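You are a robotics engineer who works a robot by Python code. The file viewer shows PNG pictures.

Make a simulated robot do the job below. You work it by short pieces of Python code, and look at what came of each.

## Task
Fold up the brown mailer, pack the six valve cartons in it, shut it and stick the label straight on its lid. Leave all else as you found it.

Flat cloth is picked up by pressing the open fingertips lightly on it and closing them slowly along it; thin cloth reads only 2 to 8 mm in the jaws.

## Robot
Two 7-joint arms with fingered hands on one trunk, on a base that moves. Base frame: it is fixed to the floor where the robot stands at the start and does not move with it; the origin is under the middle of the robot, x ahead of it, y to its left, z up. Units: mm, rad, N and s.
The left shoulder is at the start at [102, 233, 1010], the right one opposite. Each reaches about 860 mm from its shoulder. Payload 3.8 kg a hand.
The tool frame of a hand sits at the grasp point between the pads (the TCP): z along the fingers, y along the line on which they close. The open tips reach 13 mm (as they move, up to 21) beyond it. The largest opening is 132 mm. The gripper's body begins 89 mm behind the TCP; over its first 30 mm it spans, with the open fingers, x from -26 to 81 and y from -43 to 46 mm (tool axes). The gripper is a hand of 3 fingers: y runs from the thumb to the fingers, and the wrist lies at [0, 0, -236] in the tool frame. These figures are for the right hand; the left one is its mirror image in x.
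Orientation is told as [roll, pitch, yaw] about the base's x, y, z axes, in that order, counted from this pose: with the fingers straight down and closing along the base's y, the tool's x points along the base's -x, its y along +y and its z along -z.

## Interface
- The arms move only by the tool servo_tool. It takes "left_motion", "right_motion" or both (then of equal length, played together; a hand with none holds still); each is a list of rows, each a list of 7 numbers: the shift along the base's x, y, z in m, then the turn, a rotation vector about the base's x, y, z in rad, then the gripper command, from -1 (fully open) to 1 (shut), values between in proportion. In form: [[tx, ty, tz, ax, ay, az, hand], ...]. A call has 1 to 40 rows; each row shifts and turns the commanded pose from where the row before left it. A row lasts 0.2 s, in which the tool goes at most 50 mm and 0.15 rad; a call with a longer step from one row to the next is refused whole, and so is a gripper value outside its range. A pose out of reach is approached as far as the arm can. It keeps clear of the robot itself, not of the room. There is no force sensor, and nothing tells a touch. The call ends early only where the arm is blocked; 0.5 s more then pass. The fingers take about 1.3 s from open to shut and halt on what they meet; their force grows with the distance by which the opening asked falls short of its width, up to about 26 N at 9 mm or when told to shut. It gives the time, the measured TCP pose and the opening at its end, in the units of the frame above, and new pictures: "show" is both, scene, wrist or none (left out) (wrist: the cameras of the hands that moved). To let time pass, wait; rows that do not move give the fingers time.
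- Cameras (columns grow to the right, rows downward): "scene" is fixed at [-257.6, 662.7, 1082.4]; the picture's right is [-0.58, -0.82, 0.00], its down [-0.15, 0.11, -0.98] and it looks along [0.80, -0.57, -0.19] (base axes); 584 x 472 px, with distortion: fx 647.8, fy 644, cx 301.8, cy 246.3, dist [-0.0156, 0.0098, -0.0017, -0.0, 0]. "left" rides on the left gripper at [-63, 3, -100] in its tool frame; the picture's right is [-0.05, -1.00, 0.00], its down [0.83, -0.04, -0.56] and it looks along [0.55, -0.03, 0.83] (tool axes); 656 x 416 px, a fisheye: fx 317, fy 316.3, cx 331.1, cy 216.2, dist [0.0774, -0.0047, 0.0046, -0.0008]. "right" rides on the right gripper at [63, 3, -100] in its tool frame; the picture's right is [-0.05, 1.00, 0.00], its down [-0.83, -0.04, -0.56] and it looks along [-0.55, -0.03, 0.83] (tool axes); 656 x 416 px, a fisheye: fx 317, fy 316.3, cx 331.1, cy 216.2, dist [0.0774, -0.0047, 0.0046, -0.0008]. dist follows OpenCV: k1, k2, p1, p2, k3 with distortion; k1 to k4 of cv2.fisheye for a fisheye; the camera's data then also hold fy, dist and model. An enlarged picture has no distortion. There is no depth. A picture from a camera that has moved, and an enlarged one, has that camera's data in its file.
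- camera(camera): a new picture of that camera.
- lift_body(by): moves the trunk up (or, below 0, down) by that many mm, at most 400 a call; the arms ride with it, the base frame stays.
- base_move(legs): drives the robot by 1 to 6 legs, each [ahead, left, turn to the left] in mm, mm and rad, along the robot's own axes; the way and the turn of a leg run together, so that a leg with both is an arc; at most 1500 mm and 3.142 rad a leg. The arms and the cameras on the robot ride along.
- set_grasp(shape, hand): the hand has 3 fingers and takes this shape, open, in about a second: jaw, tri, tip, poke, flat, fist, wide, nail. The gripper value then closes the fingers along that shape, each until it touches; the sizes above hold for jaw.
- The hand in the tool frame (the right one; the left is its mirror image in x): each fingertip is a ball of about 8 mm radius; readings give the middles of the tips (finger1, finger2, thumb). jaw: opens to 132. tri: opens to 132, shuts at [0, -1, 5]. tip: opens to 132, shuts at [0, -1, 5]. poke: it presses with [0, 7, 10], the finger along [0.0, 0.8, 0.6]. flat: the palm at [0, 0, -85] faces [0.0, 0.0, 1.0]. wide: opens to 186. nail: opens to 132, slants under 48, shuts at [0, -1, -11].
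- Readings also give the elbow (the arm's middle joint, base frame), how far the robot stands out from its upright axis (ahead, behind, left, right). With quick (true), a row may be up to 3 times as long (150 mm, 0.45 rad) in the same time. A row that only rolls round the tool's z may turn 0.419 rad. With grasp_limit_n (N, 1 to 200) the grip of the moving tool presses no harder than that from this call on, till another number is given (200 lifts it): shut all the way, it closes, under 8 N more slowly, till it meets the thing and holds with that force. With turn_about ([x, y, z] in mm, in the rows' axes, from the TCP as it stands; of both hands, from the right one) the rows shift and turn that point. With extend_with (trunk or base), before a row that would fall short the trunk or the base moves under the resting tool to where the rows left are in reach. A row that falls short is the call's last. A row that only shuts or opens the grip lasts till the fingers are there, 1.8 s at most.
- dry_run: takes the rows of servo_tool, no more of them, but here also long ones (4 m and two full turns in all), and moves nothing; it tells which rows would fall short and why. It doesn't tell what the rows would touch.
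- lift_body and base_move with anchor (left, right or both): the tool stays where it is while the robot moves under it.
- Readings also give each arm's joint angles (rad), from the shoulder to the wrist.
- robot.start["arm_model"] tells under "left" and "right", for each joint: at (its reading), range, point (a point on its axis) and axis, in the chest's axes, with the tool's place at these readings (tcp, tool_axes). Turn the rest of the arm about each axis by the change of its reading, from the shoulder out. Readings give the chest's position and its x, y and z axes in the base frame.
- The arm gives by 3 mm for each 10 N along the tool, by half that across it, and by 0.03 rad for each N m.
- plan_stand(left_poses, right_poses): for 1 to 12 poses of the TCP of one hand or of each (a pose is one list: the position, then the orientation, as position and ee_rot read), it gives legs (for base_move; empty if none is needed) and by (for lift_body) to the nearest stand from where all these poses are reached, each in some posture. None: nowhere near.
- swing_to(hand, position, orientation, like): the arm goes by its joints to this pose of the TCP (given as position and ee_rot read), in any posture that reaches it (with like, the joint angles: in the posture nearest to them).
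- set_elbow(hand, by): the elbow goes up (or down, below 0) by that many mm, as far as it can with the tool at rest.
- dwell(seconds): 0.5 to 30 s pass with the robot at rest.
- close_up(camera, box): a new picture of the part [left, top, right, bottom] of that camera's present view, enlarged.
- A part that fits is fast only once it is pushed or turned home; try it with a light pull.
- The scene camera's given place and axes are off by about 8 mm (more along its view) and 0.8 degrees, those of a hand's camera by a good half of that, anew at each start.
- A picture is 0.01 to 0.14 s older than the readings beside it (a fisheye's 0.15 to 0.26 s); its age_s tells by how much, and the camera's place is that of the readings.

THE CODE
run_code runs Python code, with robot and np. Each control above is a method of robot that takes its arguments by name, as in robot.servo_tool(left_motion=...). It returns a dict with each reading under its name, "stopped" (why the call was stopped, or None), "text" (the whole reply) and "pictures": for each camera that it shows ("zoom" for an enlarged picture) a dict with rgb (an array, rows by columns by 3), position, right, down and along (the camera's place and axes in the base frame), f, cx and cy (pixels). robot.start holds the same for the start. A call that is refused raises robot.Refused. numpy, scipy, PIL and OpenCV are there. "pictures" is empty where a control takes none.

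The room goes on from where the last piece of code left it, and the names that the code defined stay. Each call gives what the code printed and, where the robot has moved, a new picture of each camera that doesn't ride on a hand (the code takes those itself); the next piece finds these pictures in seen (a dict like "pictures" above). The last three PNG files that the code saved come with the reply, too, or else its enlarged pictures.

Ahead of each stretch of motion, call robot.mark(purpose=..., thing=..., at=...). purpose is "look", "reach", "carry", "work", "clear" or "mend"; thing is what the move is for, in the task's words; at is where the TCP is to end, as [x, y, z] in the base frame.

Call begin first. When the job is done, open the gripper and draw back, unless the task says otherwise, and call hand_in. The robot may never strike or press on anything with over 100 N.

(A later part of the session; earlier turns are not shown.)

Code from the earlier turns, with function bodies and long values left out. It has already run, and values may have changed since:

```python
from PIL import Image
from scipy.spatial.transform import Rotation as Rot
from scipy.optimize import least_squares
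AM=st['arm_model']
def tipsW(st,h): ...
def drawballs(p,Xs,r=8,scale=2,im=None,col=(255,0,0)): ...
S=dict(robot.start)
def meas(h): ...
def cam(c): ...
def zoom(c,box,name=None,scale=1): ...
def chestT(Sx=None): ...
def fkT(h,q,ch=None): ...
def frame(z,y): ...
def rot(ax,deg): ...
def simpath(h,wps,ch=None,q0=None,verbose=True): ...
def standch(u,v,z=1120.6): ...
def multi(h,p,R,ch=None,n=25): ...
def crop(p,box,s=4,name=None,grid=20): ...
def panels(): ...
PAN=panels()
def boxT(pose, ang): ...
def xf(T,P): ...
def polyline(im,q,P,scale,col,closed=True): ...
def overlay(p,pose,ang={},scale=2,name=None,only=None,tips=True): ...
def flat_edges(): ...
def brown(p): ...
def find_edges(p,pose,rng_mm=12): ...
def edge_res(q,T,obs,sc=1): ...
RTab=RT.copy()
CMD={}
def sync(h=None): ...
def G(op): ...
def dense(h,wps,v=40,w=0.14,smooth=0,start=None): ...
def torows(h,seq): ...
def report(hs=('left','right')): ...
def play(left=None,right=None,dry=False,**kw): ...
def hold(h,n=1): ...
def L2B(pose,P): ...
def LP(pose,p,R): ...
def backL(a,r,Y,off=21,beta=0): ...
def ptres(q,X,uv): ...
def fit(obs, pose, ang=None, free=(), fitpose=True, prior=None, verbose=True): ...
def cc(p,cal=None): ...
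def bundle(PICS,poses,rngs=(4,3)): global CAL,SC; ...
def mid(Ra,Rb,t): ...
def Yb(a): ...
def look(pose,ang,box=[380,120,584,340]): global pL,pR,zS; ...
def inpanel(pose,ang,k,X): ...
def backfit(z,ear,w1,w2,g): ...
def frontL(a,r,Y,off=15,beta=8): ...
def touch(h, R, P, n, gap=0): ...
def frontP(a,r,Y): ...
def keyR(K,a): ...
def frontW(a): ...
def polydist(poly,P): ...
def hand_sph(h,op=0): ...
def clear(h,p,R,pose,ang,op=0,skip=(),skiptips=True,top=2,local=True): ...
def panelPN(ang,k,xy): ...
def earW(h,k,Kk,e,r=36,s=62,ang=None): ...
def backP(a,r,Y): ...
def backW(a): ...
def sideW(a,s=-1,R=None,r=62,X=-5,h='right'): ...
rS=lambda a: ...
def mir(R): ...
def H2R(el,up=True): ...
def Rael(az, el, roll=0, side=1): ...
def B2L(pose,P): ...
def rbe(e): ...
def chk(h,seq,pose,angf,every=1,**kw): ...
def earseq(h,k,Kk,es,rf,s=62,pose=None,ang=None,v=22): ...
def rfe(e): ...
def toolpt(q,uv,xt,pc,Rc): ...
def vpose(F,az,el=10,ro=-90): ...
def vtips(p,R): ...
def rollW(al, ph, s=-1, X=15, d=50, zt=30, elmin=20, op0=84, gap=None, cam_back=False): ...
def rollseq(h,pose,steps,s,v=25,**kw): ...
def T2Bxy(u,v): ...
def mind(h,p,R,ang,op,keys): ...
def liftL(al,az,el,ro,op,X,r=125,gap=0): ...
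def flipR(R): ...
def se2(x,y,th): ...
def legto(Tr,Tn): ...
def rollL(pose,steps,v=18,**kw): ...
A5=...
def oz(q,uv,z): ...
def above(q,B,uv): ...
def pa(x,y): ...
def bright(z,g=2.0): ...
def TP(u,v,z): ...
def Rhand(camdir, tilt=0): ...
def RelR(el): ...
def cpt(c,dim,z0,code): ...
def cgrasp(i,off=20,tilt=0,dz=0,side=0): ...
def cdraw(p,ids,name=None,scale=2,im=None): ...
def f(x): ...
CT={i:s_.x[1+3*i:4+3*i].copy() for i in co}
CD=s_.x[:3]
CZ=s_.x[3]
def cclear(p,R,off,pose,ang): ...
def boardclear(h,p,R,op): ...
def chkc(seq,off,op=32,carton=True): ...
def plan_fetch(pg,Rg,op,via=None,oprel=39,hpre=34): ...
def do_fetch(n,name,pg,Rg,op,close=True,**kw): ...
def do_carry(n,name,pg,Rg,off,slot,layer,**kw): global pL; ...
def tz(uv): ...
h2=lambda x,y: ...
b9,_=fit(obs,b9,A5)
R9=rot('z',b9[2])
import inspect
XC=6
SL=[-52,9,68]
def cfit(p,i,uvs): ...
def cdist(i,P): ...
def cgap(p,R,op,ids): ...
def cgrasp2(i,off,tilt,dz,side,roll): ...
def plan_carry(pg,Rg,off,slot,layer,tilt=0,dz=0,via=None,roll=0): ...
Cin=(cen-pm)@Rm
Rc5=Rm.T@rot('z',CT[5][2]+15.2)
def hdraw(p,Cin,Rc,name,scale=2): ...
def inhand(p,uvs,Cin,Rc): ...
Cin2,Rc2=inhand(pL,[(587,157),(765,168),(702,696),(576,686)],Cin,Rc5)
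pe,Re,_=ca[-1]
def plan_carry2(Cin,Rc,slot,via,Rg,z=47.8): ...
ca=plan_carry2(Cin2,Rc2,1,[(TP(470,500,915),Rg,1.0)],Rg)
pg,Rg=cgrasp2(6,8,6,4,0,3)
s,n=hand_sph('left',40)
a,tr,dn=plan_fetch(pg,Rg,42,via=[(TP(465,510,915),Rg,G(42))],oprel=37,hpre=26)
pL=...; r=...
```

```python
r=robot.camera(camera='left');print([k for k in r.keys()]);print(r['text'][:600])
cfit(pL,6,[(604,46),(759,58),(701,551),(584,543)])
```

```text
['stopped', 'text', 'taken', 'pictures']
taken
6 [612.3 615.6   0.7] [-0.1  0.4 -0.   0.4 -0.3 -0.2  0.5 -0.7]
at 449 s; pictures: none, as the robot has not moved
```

```python
def settled(h):
    p=cam(h);pm,Rm=meas(h);return p['position']-Rm@np.array([-63 if h=='left' else 63,3,-100])
e=settled('left')-CMD['left'][0];print('settled-cmd',e.round(1),'meas-cmd',(meas('left')[0]-CMD['left'][0]).round(1))
pg,Rg=cgrasp2(6,8,6,4,0,3)
pgc=pg-np.clip(e,-2,2)*np.array([1,1,0])
print((pgc-CMD['left'][0]).round(1))
dn=dense('left',[(pgc+[0,0,12],Rg,G(41),14),(pgc,Rg,G(41),6)])
r=play(left=dn+[(pgc,Rg,1.0)]*2)
ps=settled('left');print('settled-pg',(ps-pg).round(1),'tips below top',(CZ+31.9-(tipsW(S,'left')+ps-meas('left')[0])[:,2]).round(1))
pL=cam('left');im=cdraw(pL,[6]);Image.fromarray(im).save('a.png')
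```

```text
settled-cmd [-2.2  0.4  1.5] meas-cmd [-0.8 -0.5 -1.3]
[ -2.5   0.4 -26. ]
left [422.8 754.  833.6] meas-cmd [-1.   2.  -0.2] rot [-0.  -0.1  0.2] open 26.4 q [ 1.72  1.03 -1.79  0.46 -1.05  1.23 -1.86] elb [ 168.  552. 1120.]
t 451.7 stopped: None
settled-pg [0.8 0.2 1.3] tips below top [3.3 4.8 5. ]
at 452 s; pictures: scene, a.png
```

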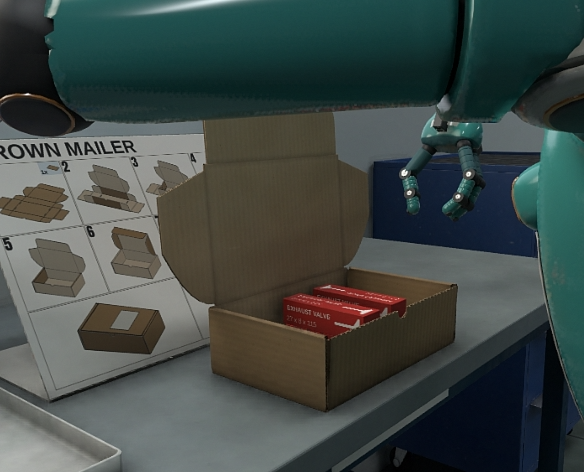

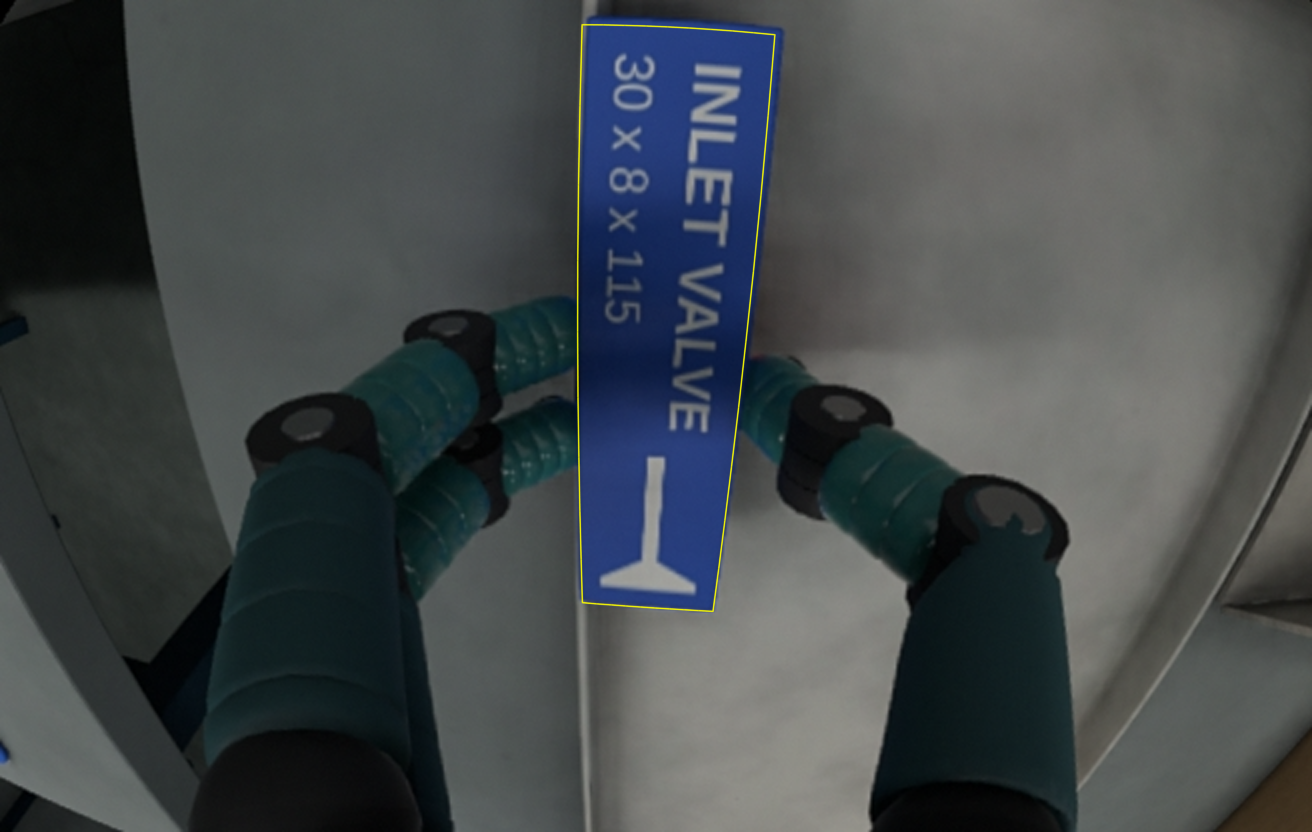

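```python
pm,Rm=meas('left');Cin=(cpt(CT[6],CD,CZ,(0,0,.5))-ps)@Rm;Rc6=Rm.T@rot('z',CT[6][2]+15.2)
robot.mark(purpose='carry',thing='valve carton 6 of 6 (inlet)',at=L2B(b9,(XC-8,SL[2],63)).round().tolist())
away=RTab@np.array([0,-1,0.])
r=play(left=dense('left',[(pgc+away*3+[0,0,12],Rg,1.0,13),(pgc+away*10+[0,0,40],Rg,1.0,30)]))
pL=cam('left');hdraw(pL,Cin,Rc6,'a.png');print((settled('left')-meas('left')[0]).round(1))
```

```text
left [425.1 742.7 871.8] meas-cmd [-1.3  0.4 -2. ] rot [ 0.  -0.1  0.2] open 26.5 q [ 1.81  1.11 -1.8   0.61 -1.1   1.25 -1.78] elb [ 157.  564. 1154.]
t 452.6 stopped: None
[-0.2  0.5  1.1]
at 453 s; pictures: scene, a.png
```

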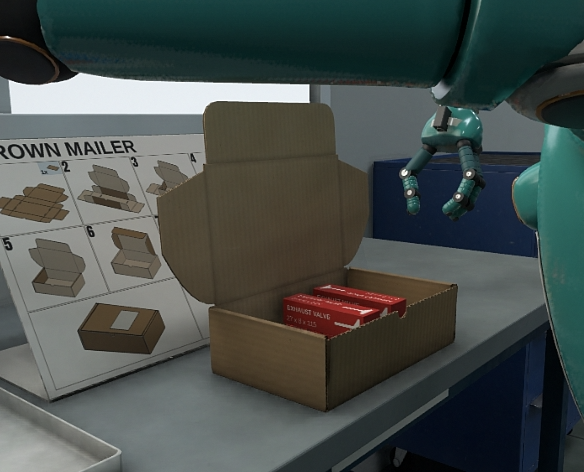

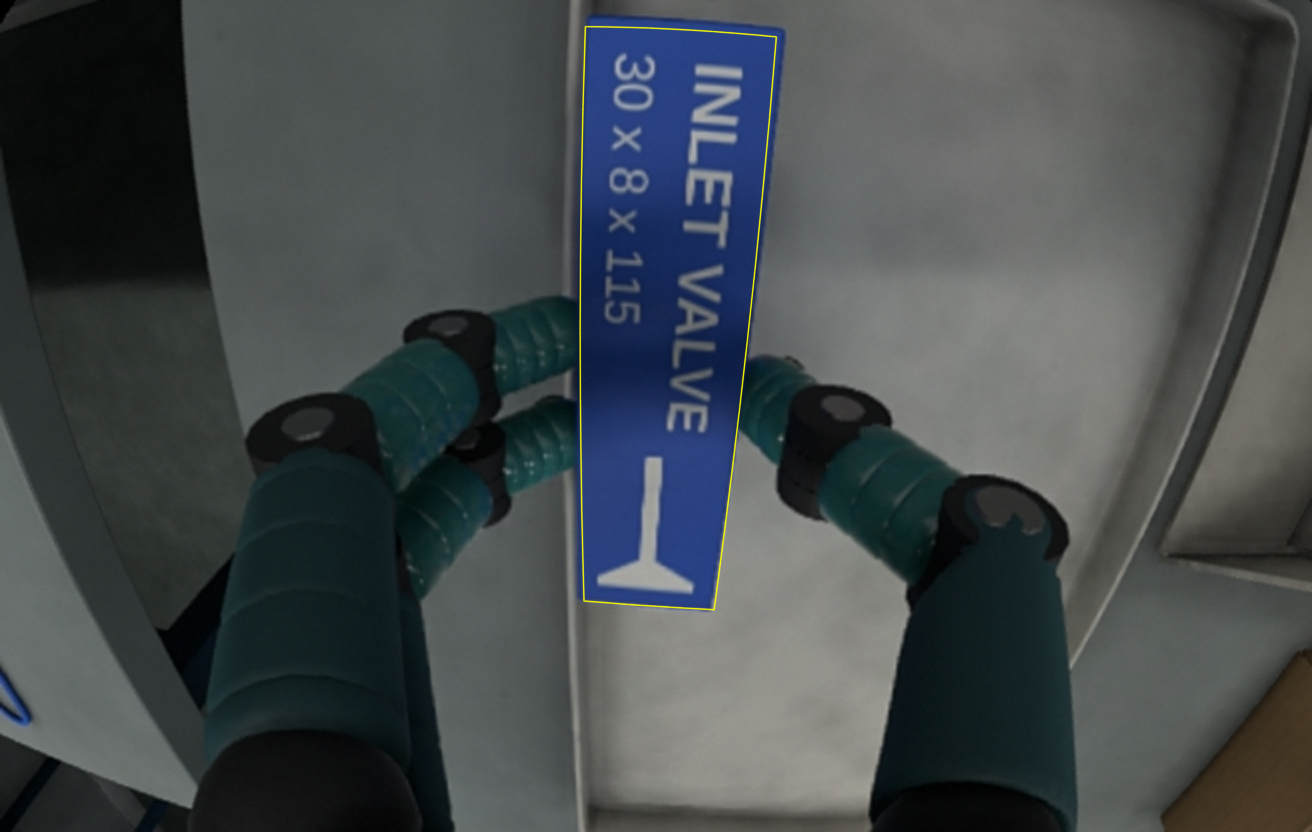

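```python
Cin2,Rc2=inhand(pL,[(586,16),(786,29),(713,611),(579,601)],Cin,Rc6)
ca=plan_carry2(Cin2,Rc2,2,[(TP(465,520,915),Rg,1.0)],Rg)
print(sorted(clear('left',p,R,b9,A5,op=32,local=False,skiptips=False,top=1)[0] for p,R,g in ca)[:3],min(boardclear('left',p,R,32) for p,R,g in ca))
print('released',clear('left',ca[-1][0],ca[-1][1],b9,A5,op=38,local=False,skiptips=False,top=2))
r=play(left=ca,dry=True)
if 'every row' in r['text']:
    r=play(left=ca)
    pL=cam('left');zS=zoom('scene',[170,190,490,462]);overlay(pL,b9,A5,name='a.png');overlay(zS,b9,A5,scale=2,name='b.png')
```

```text
[-7.  -0.9 13.9] [ 0.1 -1.5  0.6] [ 0.  -0.1 -0.  -0.  -0.3  0.   0.3  0.1  0.  -0.1  0. ]
TCP [-2.1 68.2 61.1]
[(12, 'inL', 'dip1'), (13, 'inL', 'dip2'), (15, 'inL', 'dip2')] (113, 'pipT')
released [(10, 'inL', 'dip2'), (11, 'topL', 'dip1')]
19 rows; dry: every row is in reach
left fingertips at the last pose, as now bent (base frame): [[321.0, 293.0, 860.0], [298.0, 287.0, 859.0], [321.0, 247.0, 859.0]]
left [314.1 268.1 864.8] meas-cmd [-1.2  0.5  0.4] rot [ 0.  -0.3 -0.1] open 26.5 q [ 2.21  0.92 -1.88  2.19 -1.57  1.1   0.05] elb [ 204.  494. 1246.]
t 457.4 stopped: None
at 457 s; pictures: scene, a.png, b.png
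```

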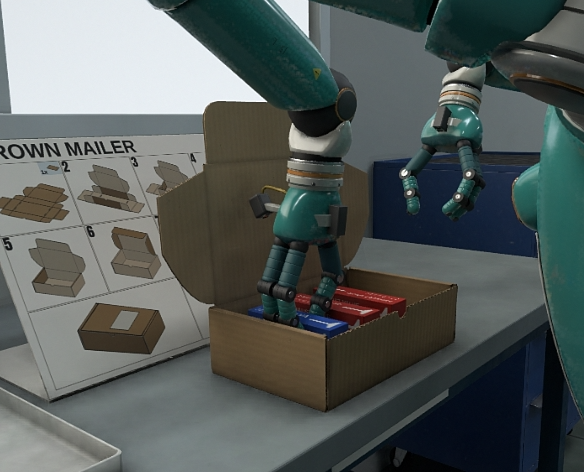

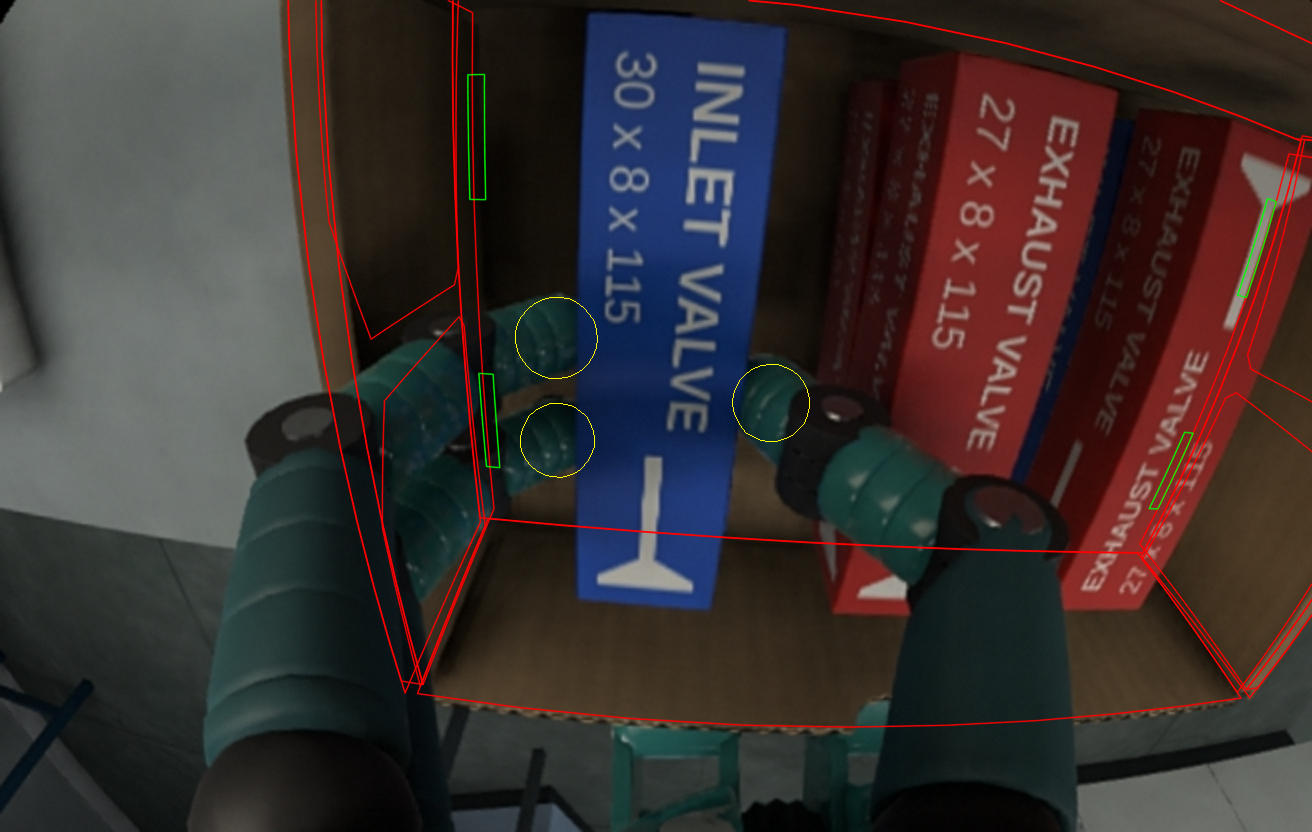

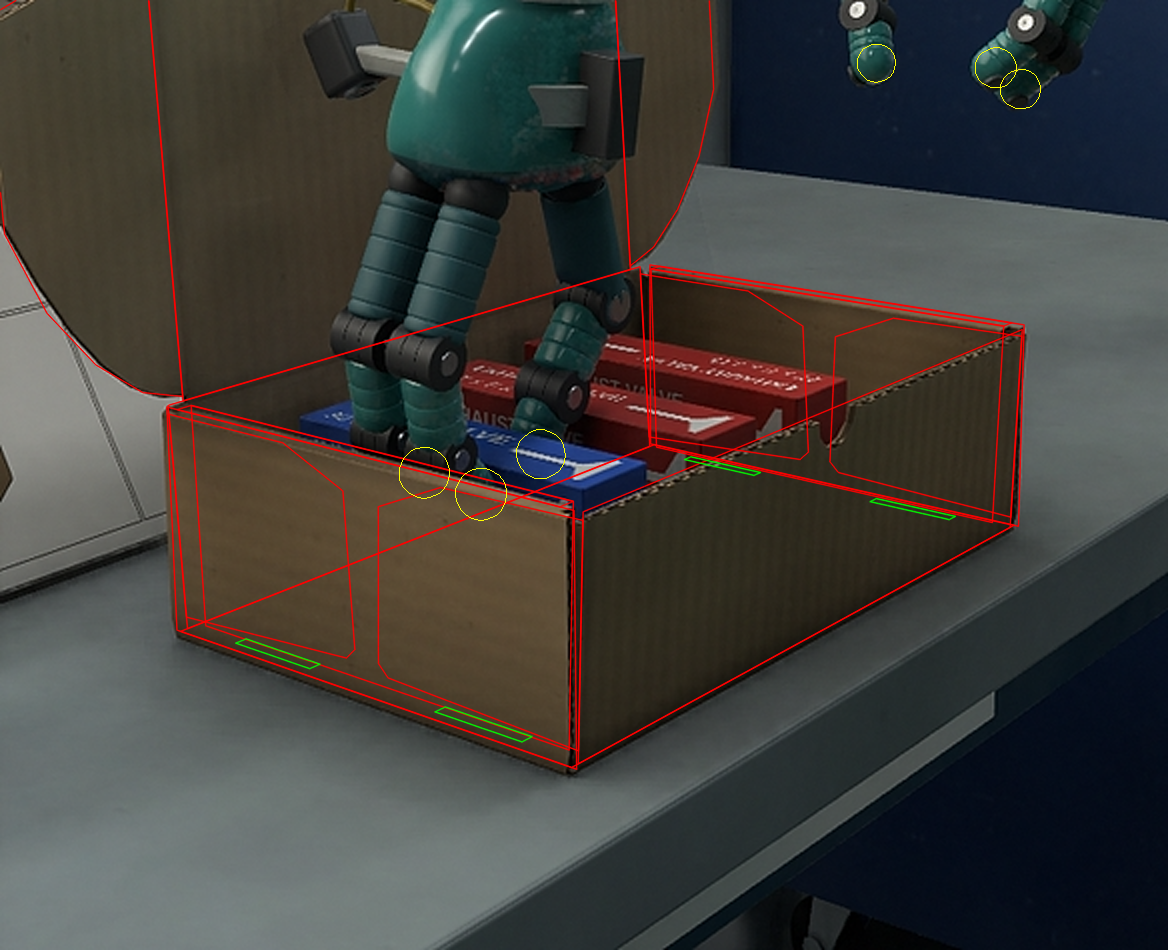

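```python
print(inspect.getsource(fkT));print(np.round(AM['right']['range'],2).tolist());print(np.round(AM['left']['range'],2).tolist())
print('chest',B2L(b9,np.array(S['chest position'])).round(),np.round(S['chest axes'],2),S['stands out'],S['trunk travel left (down, up)'],S['robot x, y, heading'])
for h in('left','right'):
    pts=fkT(h,np.array(S[h+'_joint angles']))[2];print(h,[B2L(b9,p).round().tolist() for p in pts[[0,1,3,5]]])
zS=zoom('scene',[130,80,480,430]);overlay(zS,b9,A5,scale=2,name='b.png')
```

```text
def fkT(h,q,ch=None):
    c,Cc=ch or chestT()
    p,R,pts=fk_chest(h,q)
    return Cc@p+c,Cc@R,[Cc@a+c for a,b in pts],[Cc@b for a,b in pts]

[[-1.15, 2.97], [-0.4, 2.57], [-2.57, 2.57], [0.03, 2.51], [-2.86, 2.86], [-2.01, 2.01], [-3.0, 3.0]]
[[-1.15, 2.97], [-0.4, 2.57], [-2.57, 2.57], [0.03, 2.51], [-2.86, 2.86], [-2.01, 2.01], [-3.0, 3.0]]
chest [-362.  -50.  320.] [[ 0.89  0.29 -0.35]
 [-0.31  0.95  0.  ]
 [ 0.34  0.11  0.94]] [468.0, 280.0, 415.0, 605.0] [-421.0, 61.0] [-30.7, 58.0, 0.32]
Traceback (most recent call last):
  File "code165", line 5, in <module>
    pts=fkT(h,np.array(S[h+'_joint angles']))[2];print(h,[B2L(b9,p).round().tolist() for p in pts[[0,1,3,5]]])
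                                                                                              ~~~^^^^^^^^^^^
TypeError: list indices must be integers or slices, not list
at 457 s; pictures: none, as the robot has not moved
```

```python
for h in('left','right'):
    pts=np.array(fkT(h,np.array(S[h+'_joint angles']))[2]);print(h,[B2L(b9,p).round().tolist() for p in pts[[0,1,3,5]]])
zS=zoom('scene',[130,80,480,430]);overlay(zS,b9,A5,scale=1.5,name='b.png')
pR=cam('right');overlay(pR,b9,A5,name='a.png')
```

```text
left [[-355.0, 125.0, 313.0], [-333.0, 186.0, 337.0], [-56.0, 316.0, 443.0], [-23.0, 58.0, 295.0]]
right [[-332.0, -222.0, 313.0], [-308.0, -286.0, 316.0], [-158.0, -574.0, 321.0], [3.0, -327.0, 368.0]]
at 457 s; pictures: b.png, a.png
```

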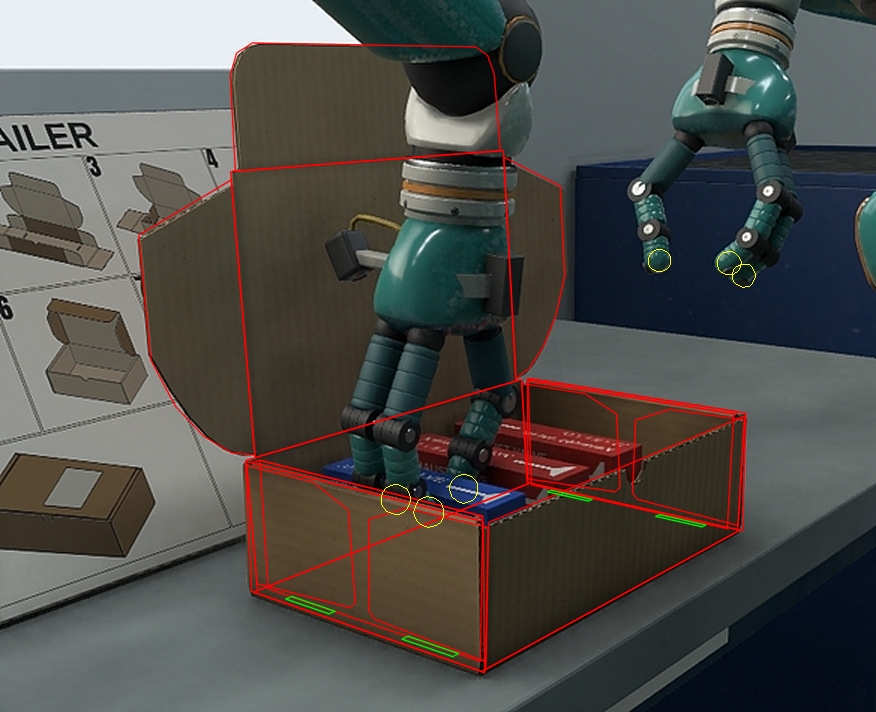

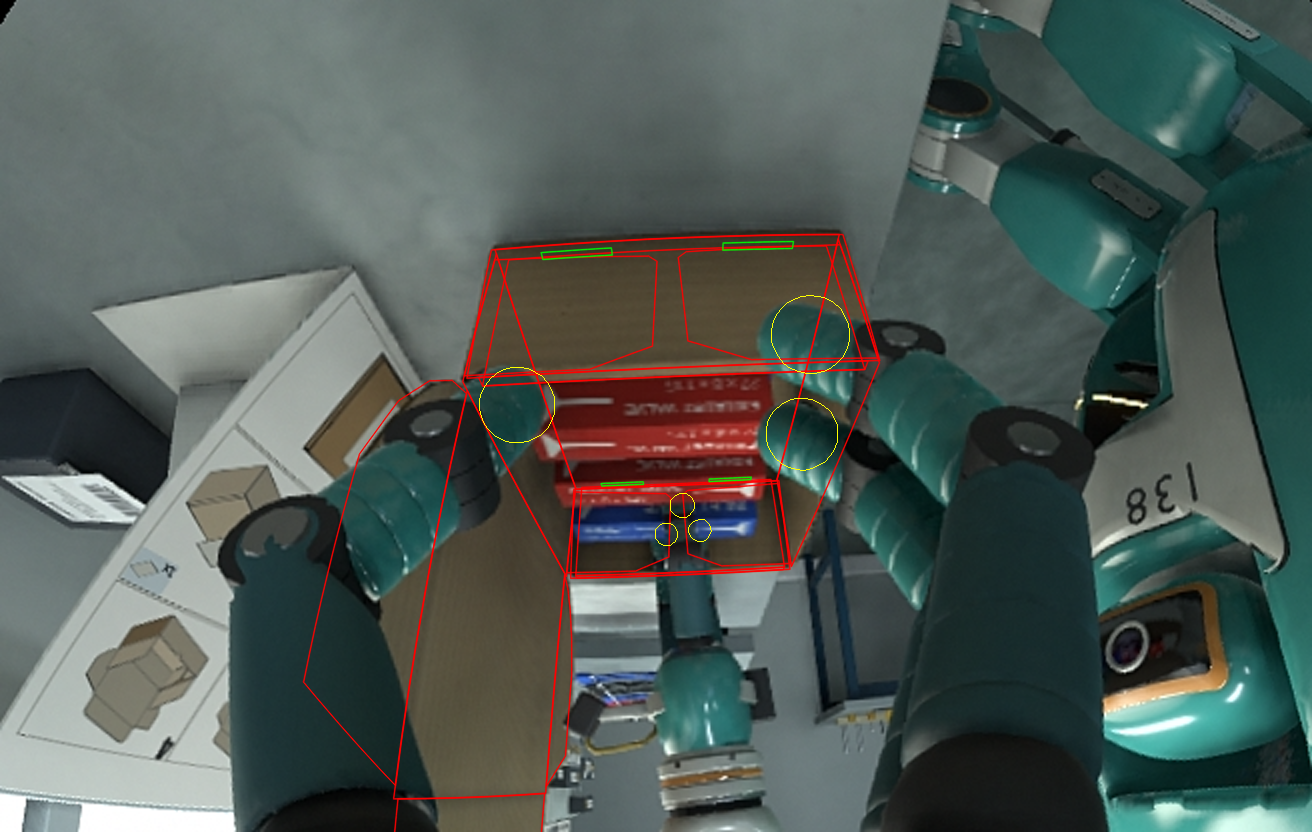

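```python
def boxT(pose,ang):
    Ts={};B=np.eye(4);B[:3,:3]=rot('z',pose[2]);B[:3,3]=[pose[0],pose[1],pose[3]]
    for k,(par,pt,ax,poly) in PAN.items():
        if par is None: Ts[k]=B;continue
        H=np.eye(4);Rr=rot([ax[0],ax[1],0],ang.get(k,0));p=np.array([pt[0],pt[1],-1.5]);H[:3,:3]=Rr;H[:3,3]=p-Rr@p
        Ts[k]=Ts[par]@H
    return Ts
BK=86.5
def LA(phi=None,th=0,wR=0,wL=None,back=None):
    A=dict(A5);A['front']=89;A['back']=back or BK;A['lid']=0 if phi is None else 180-A['back']-phi;A['tuck']=th;A['wR']=wR;A['wL']=wR if wL is None else wL;return A
def pinch(k,xy,diag,A,side=1,back=0,pose=None):
    # side 1: right hand (points +Y); fingers on the inner face
    T=boxT(b9 if pose is None else pose,A)[k];d=np.radians(diag)
    R=T[:3,:3]@frame([-np.sin(d),side*np.cos(d),0],[0,0,1]);P=xf(T,np.array([xy[0],xy[1],-1.5]))
    return P-R[:,2]*(4+back),R
TK=(364.5,-101);DT=22
for th in(0,45,90,120):
    A=LA(None,th);p,R=pinch('tuck',TK,DT,A);print(th,B2L(b9,p).round(),clear('right',p,R,b9,A,op=3,local=False,skip=('tuck',),top=2),boardclear('right',p,R,3))
def WG(side,s=110,d=46): return (158.5+s,-side*(121.5+d))
for gam in(45,55):
  for phi,w in((None,0),(None,45),(None,92),(65,92),(42,92)):
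    A=LA(phi,60,w);p,R=pinch('wR',WG(1),gam,A);print(gam,phi,w,B2L(b9,p).round(),clear('right',p,R,b9,A,op=3,local=False,skip=('wR',),skiptips=False,top=3))
def chs(du,dz=0,dv=0):
    c,Cc=chestT();return (c+R9@np.array([du,dv,dz]),Cc)
for du in(0,-100,-150):
    print('--- du',du)
    w=[pinch('tuck',TK,DT,LA(None,th)) for th in(0,60,120,60)]+[pinch('wR',WG(1),50,LA(phi,60,w)) for phi,w in((None,0),(None,45),(None,92),(65,92),(42,92))]
    simpath('right',w,chs(du))
    w=[(L2B(b9,(0,200,200)),R9@mir(RelR(70)))]+[pinch('wL',WG(-1),50,LA(phi,60,w),-1) for phi,w in((None,0),(None,45),(None,92),(65,92),(42,92))]
    print('left');simpath('left',w,chs(du))
```

```text
0 [ 100. -105.  281.] [(38, 'lid', 'dip1'), (42, 'wR', 'dip1')] (118, 'pipT')
45 [  65. -105.  270.] [(38, 'lid', 'dip1'), (40, 'wR', 'dip1')] (176, 'pipT')
90 [  49. -105.  237.] [(32, 'wR', 'dip1'), (33, 'lid', 'dip1')] (171, 'tip1')
120 [  54. -105.  213.] [(15, 'lid', 'dip1'), (15, 'wR', 'dip1')] (147, 'pip1')
45 None 0 [  94. -170.  187.] [(30, 'lid', 'tip2'), (51, 'tuck', 'tip2'), (102, 'outR', 'tip1')]
45 None 45 [  60. -156.  189.] [(30, 'lid', 'tip2'), (45, 'tuck', 'dip2+'), (97, 'outR', 'tip1')]
45 None 92 [  45. -120.  190.] [(26, 'tuck', 'pip2+'), (29, 'lid', 'tip2'), (96, 'inR', 'tip1')]
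45 65 92 [  -5. -120.  156.] [(26, 'tuck', 'pip2+'), (29, 'lid', 'tip2'), (53, 'front', 'cam')]
45 42 92 [ -29. -120.  114.] [(15, 'front', 'pip1+'), (22, 'inR', 'tip1'), (22, 'topR', 'tip1')]
55 None 0 [  94. -170.  187.] [(29, 'lid', 'tip2'), (51, 'tuck', 'tip2+'), (104, 'outR', 'tip1')]
55 None 45 [  60. -156.  190.] [(29, 'lid', 'tip2'), (36, 'tuck', 'pip2'), (99, 'outR', 'tip1')]
55 None 92 [  46. -120.  190.] [(13, 'tuck', 'pip2+'), (27, 'lid', 'tip2'), (98, 'inR', 'tip1')]
55 65 92 [  -4. -120.  157.] [(13, 'tuck', 'pip2+'), (27, 'lid', 'tip2'), (62, 'inR', 'tip1')]
55 42 92 [ -29. -120.  114.] [(13, 'tuck', 'pip2+'), (22, 'inR', 'tip1'), (22, 'topR', 'tip1')]
--- du 0
[ 457.  125. 1085.] q [ 1.16  1.18 -0.42  1.87 -0.92  1.04  0.87] err 0 elb [ 375. -324. 1061.] wr [ 516.  -86. 1173.]
[ 416.  115. 1064.] q [ 0.73  1.28 -0.22  2.34 -1.4   0.51  0.27] err 0 elb [ 308. -390. 1032.] wr [ 398. -116. 1112.]
[ 413.  114. 1016.] q [ 0.39  0.71 -0.08  2.23 -1.21  0.58 -1.42] err 0 elb [ 209. -328.  864.] wr [ 390. -118.  977.]
[ 416.  115. 1064.] q [ 0.78  1.39 -0.32  2.34 -1.31  0.39  0.22] err 0 elb [ 310. -398. 1066.] wr [ 398. -116. 1112.]
[467.  60. 991.] q [ 1.35  1.36 -0.75  1.88 -1.06  1.22  0.88] err 0 elb [ 371. -341. 1121.] wr [ 515.  -84. 1171.]
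[431.  66. 993.] q [ 1.46  1.49 -0.84  2.43 -1.74  1.06  2.27] err 0 elb [ 353. -360. 1160.] wr [ 364.  -62. 1180.]
[408.  97. 993.] q [ 1.57  0.75 -0.81  2.46 -2.16  1.99  2.98] err 130 elb [ 431. -156. 1072.] wr [ 261.   64. 1182.]
[359.  85. 960.] q [ 1.3   0.57 -1.33  2.49 -2.84  1.99  2.98] err 260 elb [ 389. -140.  960.] wr [ 187.   71. 1021.]
[335.  79. 917.] q [ 1.31  0.72 -2.09  2.49 -2.84  1.99  2.98] err 587 elb [ 389. -195.  966.] wr [142. -44. 894.]
left
[ 285.  396. 1003.] q [ 1.94  1.66 -1.37  2.11 -1.02  1.29  0.78] err 0 elb [  -1.  611. 1225.] wr [ 265.  474. 1225.]
[383. 390. 991.] q [ 1.77  1.44 -1.35  1.68 -0.74  1.2   0.44] err 0 elb [  65.  606. 1188.] wr [ 357.  540. 1171.]
[354. 368. 993.] q [ 1.82  1.69 -1.36  2.3  -1.44  0.78  1.79] err 0 elb [ -12.  615. 1214.] wr [ 234.  448. 1180.]
[349. 329. 993.] q [ 1.46  1.01 -0.71  2.48 -2.09  1.93  2.98] err 17 elb [ 151.  564. 1084.] wr [ 214.  290. 1183.]
[300. 317. 960.] q [ 1.09  0.99 -1.04  2.49 -2.84  1.99  2.98] err 231 elb [ 91. 569. 989.] wr [ 191.  289. 1019.]
[276. 311. 917.] q [ 1.05  1.24 -1.7   2.49 -2.84  1.99  2.98] err 610 elb [  27.  605. 1022.] wr [ 83. 338. 901.]
--- du -100
[ 457.  125. 1085.] q [ 1.39  1.02 -0.56  1.4  -0.9   1.22  0.67] err 0 elb [ 314. -282. 1072.] wr [ 516.  -86. 1173.]
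[ 416.  115. 1064.] q [ 0.97  1.14 -0.37  1.96 -1.21  0.65 -0.01] err 0 elb [ 255. -362. 1020.] wr [ 398. -116. 1112.]
[ 413.  114. 1016.] q [ 0.64  0.63 -0.08  1.87 -1.14  0.73 -1.51] err 0 elb [ 176. -296.  868.] wr [ 390. -118.  977.]
[ 416.  115. 1064.] q [ 1.    1.19 -0.42  1.97 -1.15  0.6  -0.05] err 0 elb [ 257. -368. 1034.] wr [ 398. -116. 1112.]
[467.  60. 991.] q [ 1.57  1.16 -0.94  1.41 -1.03  1.33  0.66] err 0 elb [ 312. -299. 1126.] wr [ 515.  -84. 1171.]
[431.  66. 993.] q [ 1.67  1.39 -1.12  2.07 -1.64  0.96  2.01] err 0 elb [ 282. -350. 1172.] wr [ 364.  -62. 1180.]
[408.  97. 993.] q [ 1.58  0.84 -0.84  2.12 -2.23  1.91  2.98] err 9 elb [ 334. -208. 1085.] wr [ 270.   68. 1184.]
[359.  85. 960.] q [ 1.32  0.75 -1.12  2.49 -2.84  1.99  2.98] err 127 elb [ 308. -214.  997.] wr [ 150.   32. 1060.]
[335.  79. 917.] q [ 1.37  0.85 -1.73  2.49 -2.84  1.99  2.98] err 428 elb [ 308. -241. 1007.] wr [114. -22. 945.]
left
[ 285.  396. 1003.] q [ 1.97  1.41 -1.43  1.71 -1.03  1.35  0.64] err 0 elb [ -19.  569. 1219.] wr [ 265.  474. 1225.]
[383. 390. 991.] q [ 1.82  1.13 -1.35  1.13 -0.75  1.39  0.3 ] err 0 elb [  57.  538. 1169.] wr [ 357.  540. 1171.]
[354. 368. 993.] q [ 1.91  1.46 -1.46  1.92 -1.32  0.79  1.58] err 0 elb [ -34.  577. 1210.] wr [ 234.  448. 1180.]
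[349. 329. 993.] q [ 1.82  1.14 -1.19  2.14 -2.04  1.47  2.98] err 0 elb [  52.  541. 1175.] wr [ 214.  290. 1183.]
[300. 317. 960.] q [ 1.15  0.97 -0.93  2.49 -2.84  1.76  2.98] err 92 elb [ 11. 540. 999.] wr [ 108.  263. 1056.]
[276. 311. 917.] q [ 1.02  1.11 -1.37  2.49 -2.84  1.87  2.98] err 470 elb [-47. 564. 994.] wr [ 41. 283. 940.]
--- du -150
[ 457.  125. 1085.] q [ 1.53  0.92 -0.64  1.09 -0.88  1.32  0.54] err 0 elb [ 281. -251. 1090.] wr [ 516.  -86. 1173.]
[ 416.  115. 1064.] q [ 1.1   1.08 -0.45  1.76 -1.11  0.7  -0.16] err 0 elb [ 228. -346. 1025.] wr [ 398. -116. 1112.]
[ 413.  114. 1016.] q [ 0.77  0.61 -0.09  1.67 -1.08  0.79 -1.6 ] err 0 elb [ 160. -283.  881.] wr [ 390. -118.  977.]
[ 416.  115. 1064.] q [ 1.11  1.11 -0.49  1.76 -1.07  0.67 -0.18] err 0 elb [ 229. -349. 1033.] wr [ 398. -116. 1112.]
[467.  60. 991.] q [ 1.68  1.03 -1.04  1.1  -1.01  1.41  0.52] err 0 elb [ 280. -265. 1133.] wr [ 515.  -84. 1171.]
[431.  66. 993.] q [ 1.77  1.32 -1.24  1.86 -1.56  0.92  1.87] err 0 elb [ 247. -337. 1179.] wr [ 364.  -62. 1180.]
[408.  97. 993.] q [ 1.7   0.91 -1.01  1.95 -2.17  1.69  2.98] err 0 elb [ 288. -225. 1125.] wr [ 270.   68. 1184.]
[359.  85. 960.] q [ 1.33  0.8  -1.06  2.36 -2.84  1.9   2.98] err 97 elb [ 262. -238. 1007.] wr [ 147.   33. 1062.]
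[335.  79. 917.] q [ 1.38  0.9  -1.63  2.49 -2.84  1.99  2.98] err 389 elb [ 262. -262. 1021.] wr [ 86. -27. 966.]
left
[ 285.  396. 1003.] q [ 1.99  1.27 -1.46  1.47 -1.02  1.4   0.54] err 0 elb [ -27.  539. 1216.] wr [ 265.  474. 1225.]
[383. 390. 991.] q [ 1.87  0.9  -1.37  0.69 -0.76  1.55  0.16] err 0 elb [  65.  476. 1161.] wr [ 357.  540. 1171.]
[354. 368. 993.] q [ 1.93  1.34 -1.5   1.7  -1.23  0.81  1.45] err 0 elb [ -46.  551. 1206.] wr [ 234.  448. 1180.]
[349. 329. 993.] q [ 1.93  1.11 -1.35  1.95 -2.01  1.33  2.9 ] err 0 elb [  17.  515. 1196.] wr [ 214.  290. 1183.]
[300. 317. 960.] q [ 1.14  0.93 -0.85  2.39 -2.84  1.62  2.88] err 77 elb [-33. 521. 991.] wr [  91.  258. 1061.]
[276. 311. 917.] q [ 0.93  1.02 -1.18  2.49 -2.84  1.7   2.98] err 426 elb [-96. 536. 964.] wr [  7. 256. 958.]
at 457 s; pictures: none, as the robot has not moved
```

```python
def wpinch(side,gam,A,s=110,d=46,back=0,pose=None):
    p,R=pinch('wR' if side>0 else 'wL',WG(side,s,d),gam,A,side,back,pose);return p,flipR(R)
for gam in(40,48,55):
  for phi,w in((None,0),(None,45),(None,92),(42,92)):
    A=LA(phi,60,w);p,R=wpinch(1,gam,A);print(gam,phi,w,B2L(b9,p).round(),clear('right',p,R,b9,A,op=3,local=False,skip=('wR',),skiptips=False,top=3))
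for du,dz in((0,0),(-100,0),(-140,0),(-140,-80)):
    print('--- du',du,dz)
    w=[pinch('tuck',TK,DT,LA(None,th)) for th in(0,60,120,60)]+[(L2B(b9,(60,-220,240)),pinch('tuck',TK,DT,LA(None,130))[1])]+[wpinch(1,48,LA(phi,60,w)) for phi,w in((None,0),(None,45),(None,92),(65,92),(42,92))]
    simpath('right',w,chs(du,dz))
    w=[(L2B(b9,(0,200,200)),R9@Rhand(-50,10))]+[wpinch(-1,48,LA(phi,60,w)) for phi,w in((None,0),(None,45),(None,92),(65,92),(42,92))]
    print('left');simpath('left',w,chs(du,dz))
```

```text
, (18, 'outR', 'tip2+'), (18, 'topR', 'tip2+')]
55 None 0 [  94. -170.  187.] [(29, 'lid', 'tip1'), (51, 'tuck', 'tip1+'), (105, 'outR', 'tip2')]
55 None 45 [  60. -156.  190.] [(29, 'lid', 'tip1'), (46, 'tuck', 'pipT+'), (102, 'outR', 'tip2')]
55 None 92 [  46. -120.  190.] [(21, 'tuck', 'palmT'), (29, 'lid', 'tip1'), (97, 'inR', 'tip2')]
55 42 92 [ -29. -120.  114.] [(18, 'inR', 'tip2'), (18, 'outR', 'tip2'), (18, 'topR', 'tip2')]
--- du 0 0
[ 457.  125. 1085.] q [ 1.16  1.18 -0.42  1.87 -0.92  1.04  0.87] err 0 elb [ 375. -324. 1061.] wr [ 516.  -86. 1173.]
[ 416.  115. 1064.] q [ 0.73  1.28 -0.22  2.34 -1.4   0.51  0.27] err 0 elb [ 308. -390. 1032.] wr [ 398. -116. 1112.]
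[ 413.  114. 1016.] q [ 0.39  0.71 -0.08  2.23 -1.21  0.58 -1.42] err 0 elb [ 209. -328.  864.] wr [ 390. -118.  977.]
[ 416.  115. 1064.] q [ 0.78  1.39 -0.32  2.34 -1.31  0.39  0.22] err 0 elb [ 310. -398. 1066.] wr [ 398. -116. 1112.]
[ 447.    4. 1043.] q [ 0.32  0.63  0.33  2.08 -0.94  1.   -1.66] err 0 elb [ 185. -328.  855.] wr [ 432. -226.  991.]
[467.  60. 990.] q [ 1.11  1.14 -0.35  1.87 -1.25  1.45 -2.17] err 0 elb [ 372. -322. 1045.] wr [ 517.  -90. 1166.]
[430.  66. 993.] q [ 1.19  1.37 -0.51  2.44 -1.8   1.21 -0.91] err 0 elb [ 356. -358. 1104.] wr [ 360.  -68. 1175.]
[408.  97. 993.] q [ 2.09  0.99 -1.39  2.47 -1.96  1.68  0.46] err 27 elb [ 420. -184. 1229.] wr [ 264.   66. 1178.]
[359.  85. 959.] q [ 2.62  0.22 -2.16  2.49 -2.18  1.77  1.62] err 89 elb [ 303.   56. 1311.] wr [ 168.   83. 1046.]
[335.  79. 917.] q [ 2.44 -0.38 -2.39  2.39 -1.86  1.99  2.15] err 30 elb [ 211.  163. 1173.] wr [114.  33. 923.]
left
[ 285.  396. 1003.] q [ 2.1   1.6  -1.45  2.24 -1.24  1.35 -1.44] err 0 elb [  16.  604. 1241.] wr [ 251.  420. 1236.]
[383. 390. 990.] q [ 1.6   1.42 -1.13  1.67 -0.79  1.25 -2.67] err 0 elb [  62.  610. 1163.] wr [ 355.  546. 1166.]
[353. 368. 993.] q [ 1.6   1.69 -1.12  2.31 -1.47  0.78 -1.35] err 0 elb [ -18.  619. 1199.] wr [ 228.  451. 1175.]
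[349. 329. 993.] q [ 1.95  1.25 -1.31  2.49 -2.03  1.53  0.16] err 18 elb [ 125.  573. 1211.] wr [ 216.  290. 1180.]
[300. 317. 959.] q [ 2.2   0.83 -2.22  2.49 -2.84  1.99  1.  ] err 185 elb [ 219.  479. 1233.] wr [ 190.  267. 1024.]
[276. 311. 917.] q [ 2.28 -0.38 -2.55  2.49 -2.02  1.99  2.41] err 101 elb [ 241.  131. 1133.] wr [ 46. 205. 919.]
--- du -100 0
[ 457.  125. 1085.] q [ 1.39  1.02 -0.56  1.4  -0.9   1.22  0.67] err 0 elb [ 314. -282. 1072.] wr [ 516.  -86. 1173.]
[ 416.  115. 1064.] q [ 0.97  1.14 -0.37  1.96 -1.21  0.65 -0.01] err 0 elb [ 255. -362. 1020.] wr [ 398. -116. 1112.]
[ 413.  114. 1016.] q [ 0.64  0.63 -0.08  1.87 -1.14  0.73 -1.51] err 0 elb [ 176. -296.  868.] wr [ 390. -118.  977.]
[ 416.  115. 1064.] q [ 1.    1.19 -0.42  1.97 -1.15  0.6  -0.05] err 0 elb [ 257. -368. 1034.] wr [ 398. -116. 1112.]
[ 447.    4. 1043.] q [ 0.61  0.67  0.21  1.72 -0.93  1.05 -1.76] err 0 elb [ 171. -320.  877.] wr [ 432. -226.  991.]
[467.  60. 990.] q [ 1.36  1.01 -0.53  1.4  -1.27  1.53 -2.4 ] err 0 elb [ 312. -283. 1064.] wr [ 517.  -90. 1166.]
[430.  66. 993.] q [ 1.36  1.29 -0.72  2.08 -1.75  1.13 -1.15] err 0 elb [ 285. -349. 1109.] wr [ 360.  -68. 1175.]
[408.  97. 993.] q [ 1.89  1.   -1.25  2.16 -2.09  1.62  0.1 ] err 0 elb [ 331. -225. 1180.] wr [ 264.   66. 1178.]
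[359.  85. 959.] q [ 2.    0.8  -1.8   2.48 -2.73  1.93  0.7 ] err 0 elb [ 336. -158. 1179.] wr [ 147.   36. 1052.]
[335.  79. 917.] q [ 2.38 -0.14 -2.55  2.29 -2.28  1.97  1.87] err 19 elb [ 186.  101. 1195.] wr [ 97.  31. 919.]
left
[ 285.  396. 1003.] q [ 2.07  1.38 -1.49  1.85 -1.25  1.37 -1.61] err 0 elb [ -12.  561. 1236.] wr [ 251.  420. 1236.]
[383. 390. 990.] q [ 1.67  1.09 -1.07  1.12 -0.9   1.47 -2.78] err 0 elb [  57.  541. 1136.] wr [ 355.  546. 1166.]
[353. 368. 993.] q [ 1.63  1.44 -1.12  1.93 -1.42  0.88 -1.53] err 0 elb [ -39.  586. 1170.] wr [ 228.  451. 1175.]
[349. 329. 993.] q [ 1.88  1.17 -1.29  2.17 -2.07  1.42 -0.11] err 0 elb [  49.  541. 1190.] wr [ 208.  288. 1178.]
[300. 317. 959.] q [ 1.96  1.08 -1.87  2.49 -2.84  1.66  0.54] err 57 elb [  71.  525. 1187.] wr [ 108.  262. 1049.]
[276. 311. 917.] q [ 2.28  0.05 -2.55  2.4  -2.67  1.99  1.82] err 133 elb [ 185.  225. 1188.] wr [ 36. 194. 931.]
--- du -140 0
[ 457.  125. 1085.] q [ 1.49  0.93 -0.6   1.16 -0.9   1.3   0.58] err 0 elb [ 288. -256. 1082.] wr [ 516.  -86. 1173.]
[ 416.  115. 1064.] q [ 1.06  1.08 -0.41  1.8  -1.15  0.7  -0.12] err 0 elb [ 233. -348. 1020.] wr [ 398. -116. 1112.]
[ 413.  114. 1016.] q [ 0.75  0.61 -0.08  1.71 -1.1   0.78 -1.58] err 0 elb [ 162. -284.  877.] wr [ 390. -118.  977.]
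[ 416.  115. 1064.] q [ 1.08  1.11 -0.46  1.8  -1.1   0.67 -0.15] err 0 elb [ 234. -352. 1030.] wr [ 398. -116. 1112.]
[ 447.    4. 1043.] q [ 0.72  0.68  0.16  1.56 -0.91  1.08 -1.81] err 0 elb [ 163. -313.  891.] wr [ 432. -226.  991.]
[467.  60. 990.] q [ 1.48  0.94 -0.6   1.17 -1.28  1.56 -2.53] err 0 elb [ 286. -260. 1078.] wr [ 517.  -90. 1166.]
[430.  66. 993.] q [ 1.43  1.24 -0.79  1.92 -1.72  1.11 -1.26] err 0 elb [ 257. -341. 1112.] wr [ 360.  -68. 1175.]
[408.  97. 993.] q [ 1.88  0.99 -1.26  2.02 -2.1   1.56 -0.01] err 0 elb [ 293. -231. 1176.] wr [ 264.   66. 1178.]
[359.  85. 959.] q [ 1.92  0.88 -1.72  2.38 -2.79  1.81  0.55] err 0 elb [ 298. -195. 1165.] wr [ 147.   36. 1052.]
[335.  79. 917.] q [ 2.33  0.03 -2.55  2.22 -2.47  1.95  1.7 ] err 26 elb [ 189.   57. 1203.] wr [ 95.  34. 920.]
left
[ 285.  396. 1003.] q [ 2.07  1.29 -1.5   1.68 -1.25  1.38 -1.69] err 0 elb [ -23.  539. 1232.] wr [ 251.  420. 1236.]
[383. 390. 990.] q [ 1.74  0.93 -1.08  0.79 -0.94  1.58 -2.9 ] err 0 elb [  61.  494. 1137.] wr [ 355.  546. 1166.]
[353. 368. 993.] q [ 1.65  1.34 -1.13  1.76 -1.39  0.92 -1.62] err 0 elb [ -48.  566. 1162.] wr [ 228.  451. 1175.]
[349. 329. 993.] q [ 1.9   1.12 -1.32  2.02 -2.06  1.35 -0.19] err 0 elb [  22.  522. 1190.] wr [ 208.  288. 1178.]
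[300. 317. 959.] q [ 1.84  1.11 -1.7   2.43 -2.84  1.55  0.4 ] err 45 elb [  22.  527. 1163.] wr [  90.  258. 1052.]
[276. 311. 917.] q [ 2.26  0.24 -2.55  2.29 -2.84  1.99  1.6 ] err 87 elb [ 147.  275. 1202.] wr [ 47. 201. 930.]
--- du -140 -80
[ 457.  125. 1085.] q [ 1.67  0.96 -0.66  1.09 -0.85  1.36  0.66] err 0 elb [ 294. -246. 1053.] wr [ 516.  -86. 1173.]
[ 416.  115. 1064.] q [ 1.26  1.18 -0.46  1.79 -1.08  0.73  0.  ] err 0 elb [ 249. -348.  996.] wr [ 398. -116. 1112.]
[ 413.  114. 1016.] q [ 0.86  0.75 -0.12  1.8  -1.11  0.68 -1.35] err 0 elb [ 199. -303.  841.] wr [ 390. -118.  977.]
[ 416.  115. 1064.] q [ 1.28  1.21 -0.51  1.79 -1.03  0.69 -0.03] err 0 elb [ 248. -352. 1005.] wr [ 398. -116. 1112.]
[ 447.    4. 1043.] q [ 0.81  0.8   0.16  1.63 -0.89  0.99 -1.63] err 0 elb [ 190. -329.  848.] wr [ 432. -226.  991.]
[467.  60. 990.] q [ 1.66  0.97 -0.66  1.1  -1.2   1.64 -2.47] err 0 elb [ 292. -251. 1050.] wr [ 517.  -90. 1166.]
[430.  66. 993.] q [ 1.67  1.29 -0.87  1.86 -1.54  1.18 -1.27] err 0 elb [ 258. -335. 1087.] wr [ 360.  -68. 1175.]
[408.  97. 993.] q [ 2.11  1.04 -1.3   1.95 -1.9   1.56 -0.08] err 0 elb [ 279. -232. 1158.] wr [ 264.   66. 1178.]
[359.  85. 959.] q [ 2.13  0.97 -1.64  2.42 -2.54  1.76  0.5 ] err 0 elb [ 284. -210. 1153.] wr [ 147.   36. 1052.]
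[335.  79. 917.] q [ 2.49  0.27 -2.45  2.39 -2.54  1.97  1.5 ] err 0 elb [ 206.    4. 1198.] wr [105.  26. 917.]
left
[ 285.  396. 1003.] q [ 2.18  1.27 -1.43  1.56 -1.18  1.56 -1.72] err 0 elb [ -21.  528. 1178.] wr [ 251.  420. 1236.]
[383. 390. 990.] q [ 1.91  0.92 -1.12  0.68 -0.91  1.7  -2.86] err 0 elb [  70.  479. 1101.] wr [ 355.  546. 1166.]
[353. 368. 993.] q [ 1.84  1.36 -1.15  1.7  -1.27  1.05 -1.63] err 0 elb [ -45.  559. 1120.] wr [ 228.  451. 1175.]
[349. 329. 993.] q [ 2.1   1.16 -1.34  1.95 -1.87  1.39 -0.28] err 0 elb [  12.  513. 1161.] wr [ 208.  288. 1178.]
[300. 317. 959.] q [ 1.93  1.21 -1.49  2.47 -2.69  1.54  0.25] err 0 elb [   0.  535. 1118.] wr [  91.  258. 1052.]
[276. 311. 917.] q [ 2.44  0.45 -2.55  2.46 -2.84  1.96  1.43] err 21 elb [ 117.  320. 1200.] wr [ 49. 228. 923.]
at 457 s; pictures: none, as the robot has not moved
```

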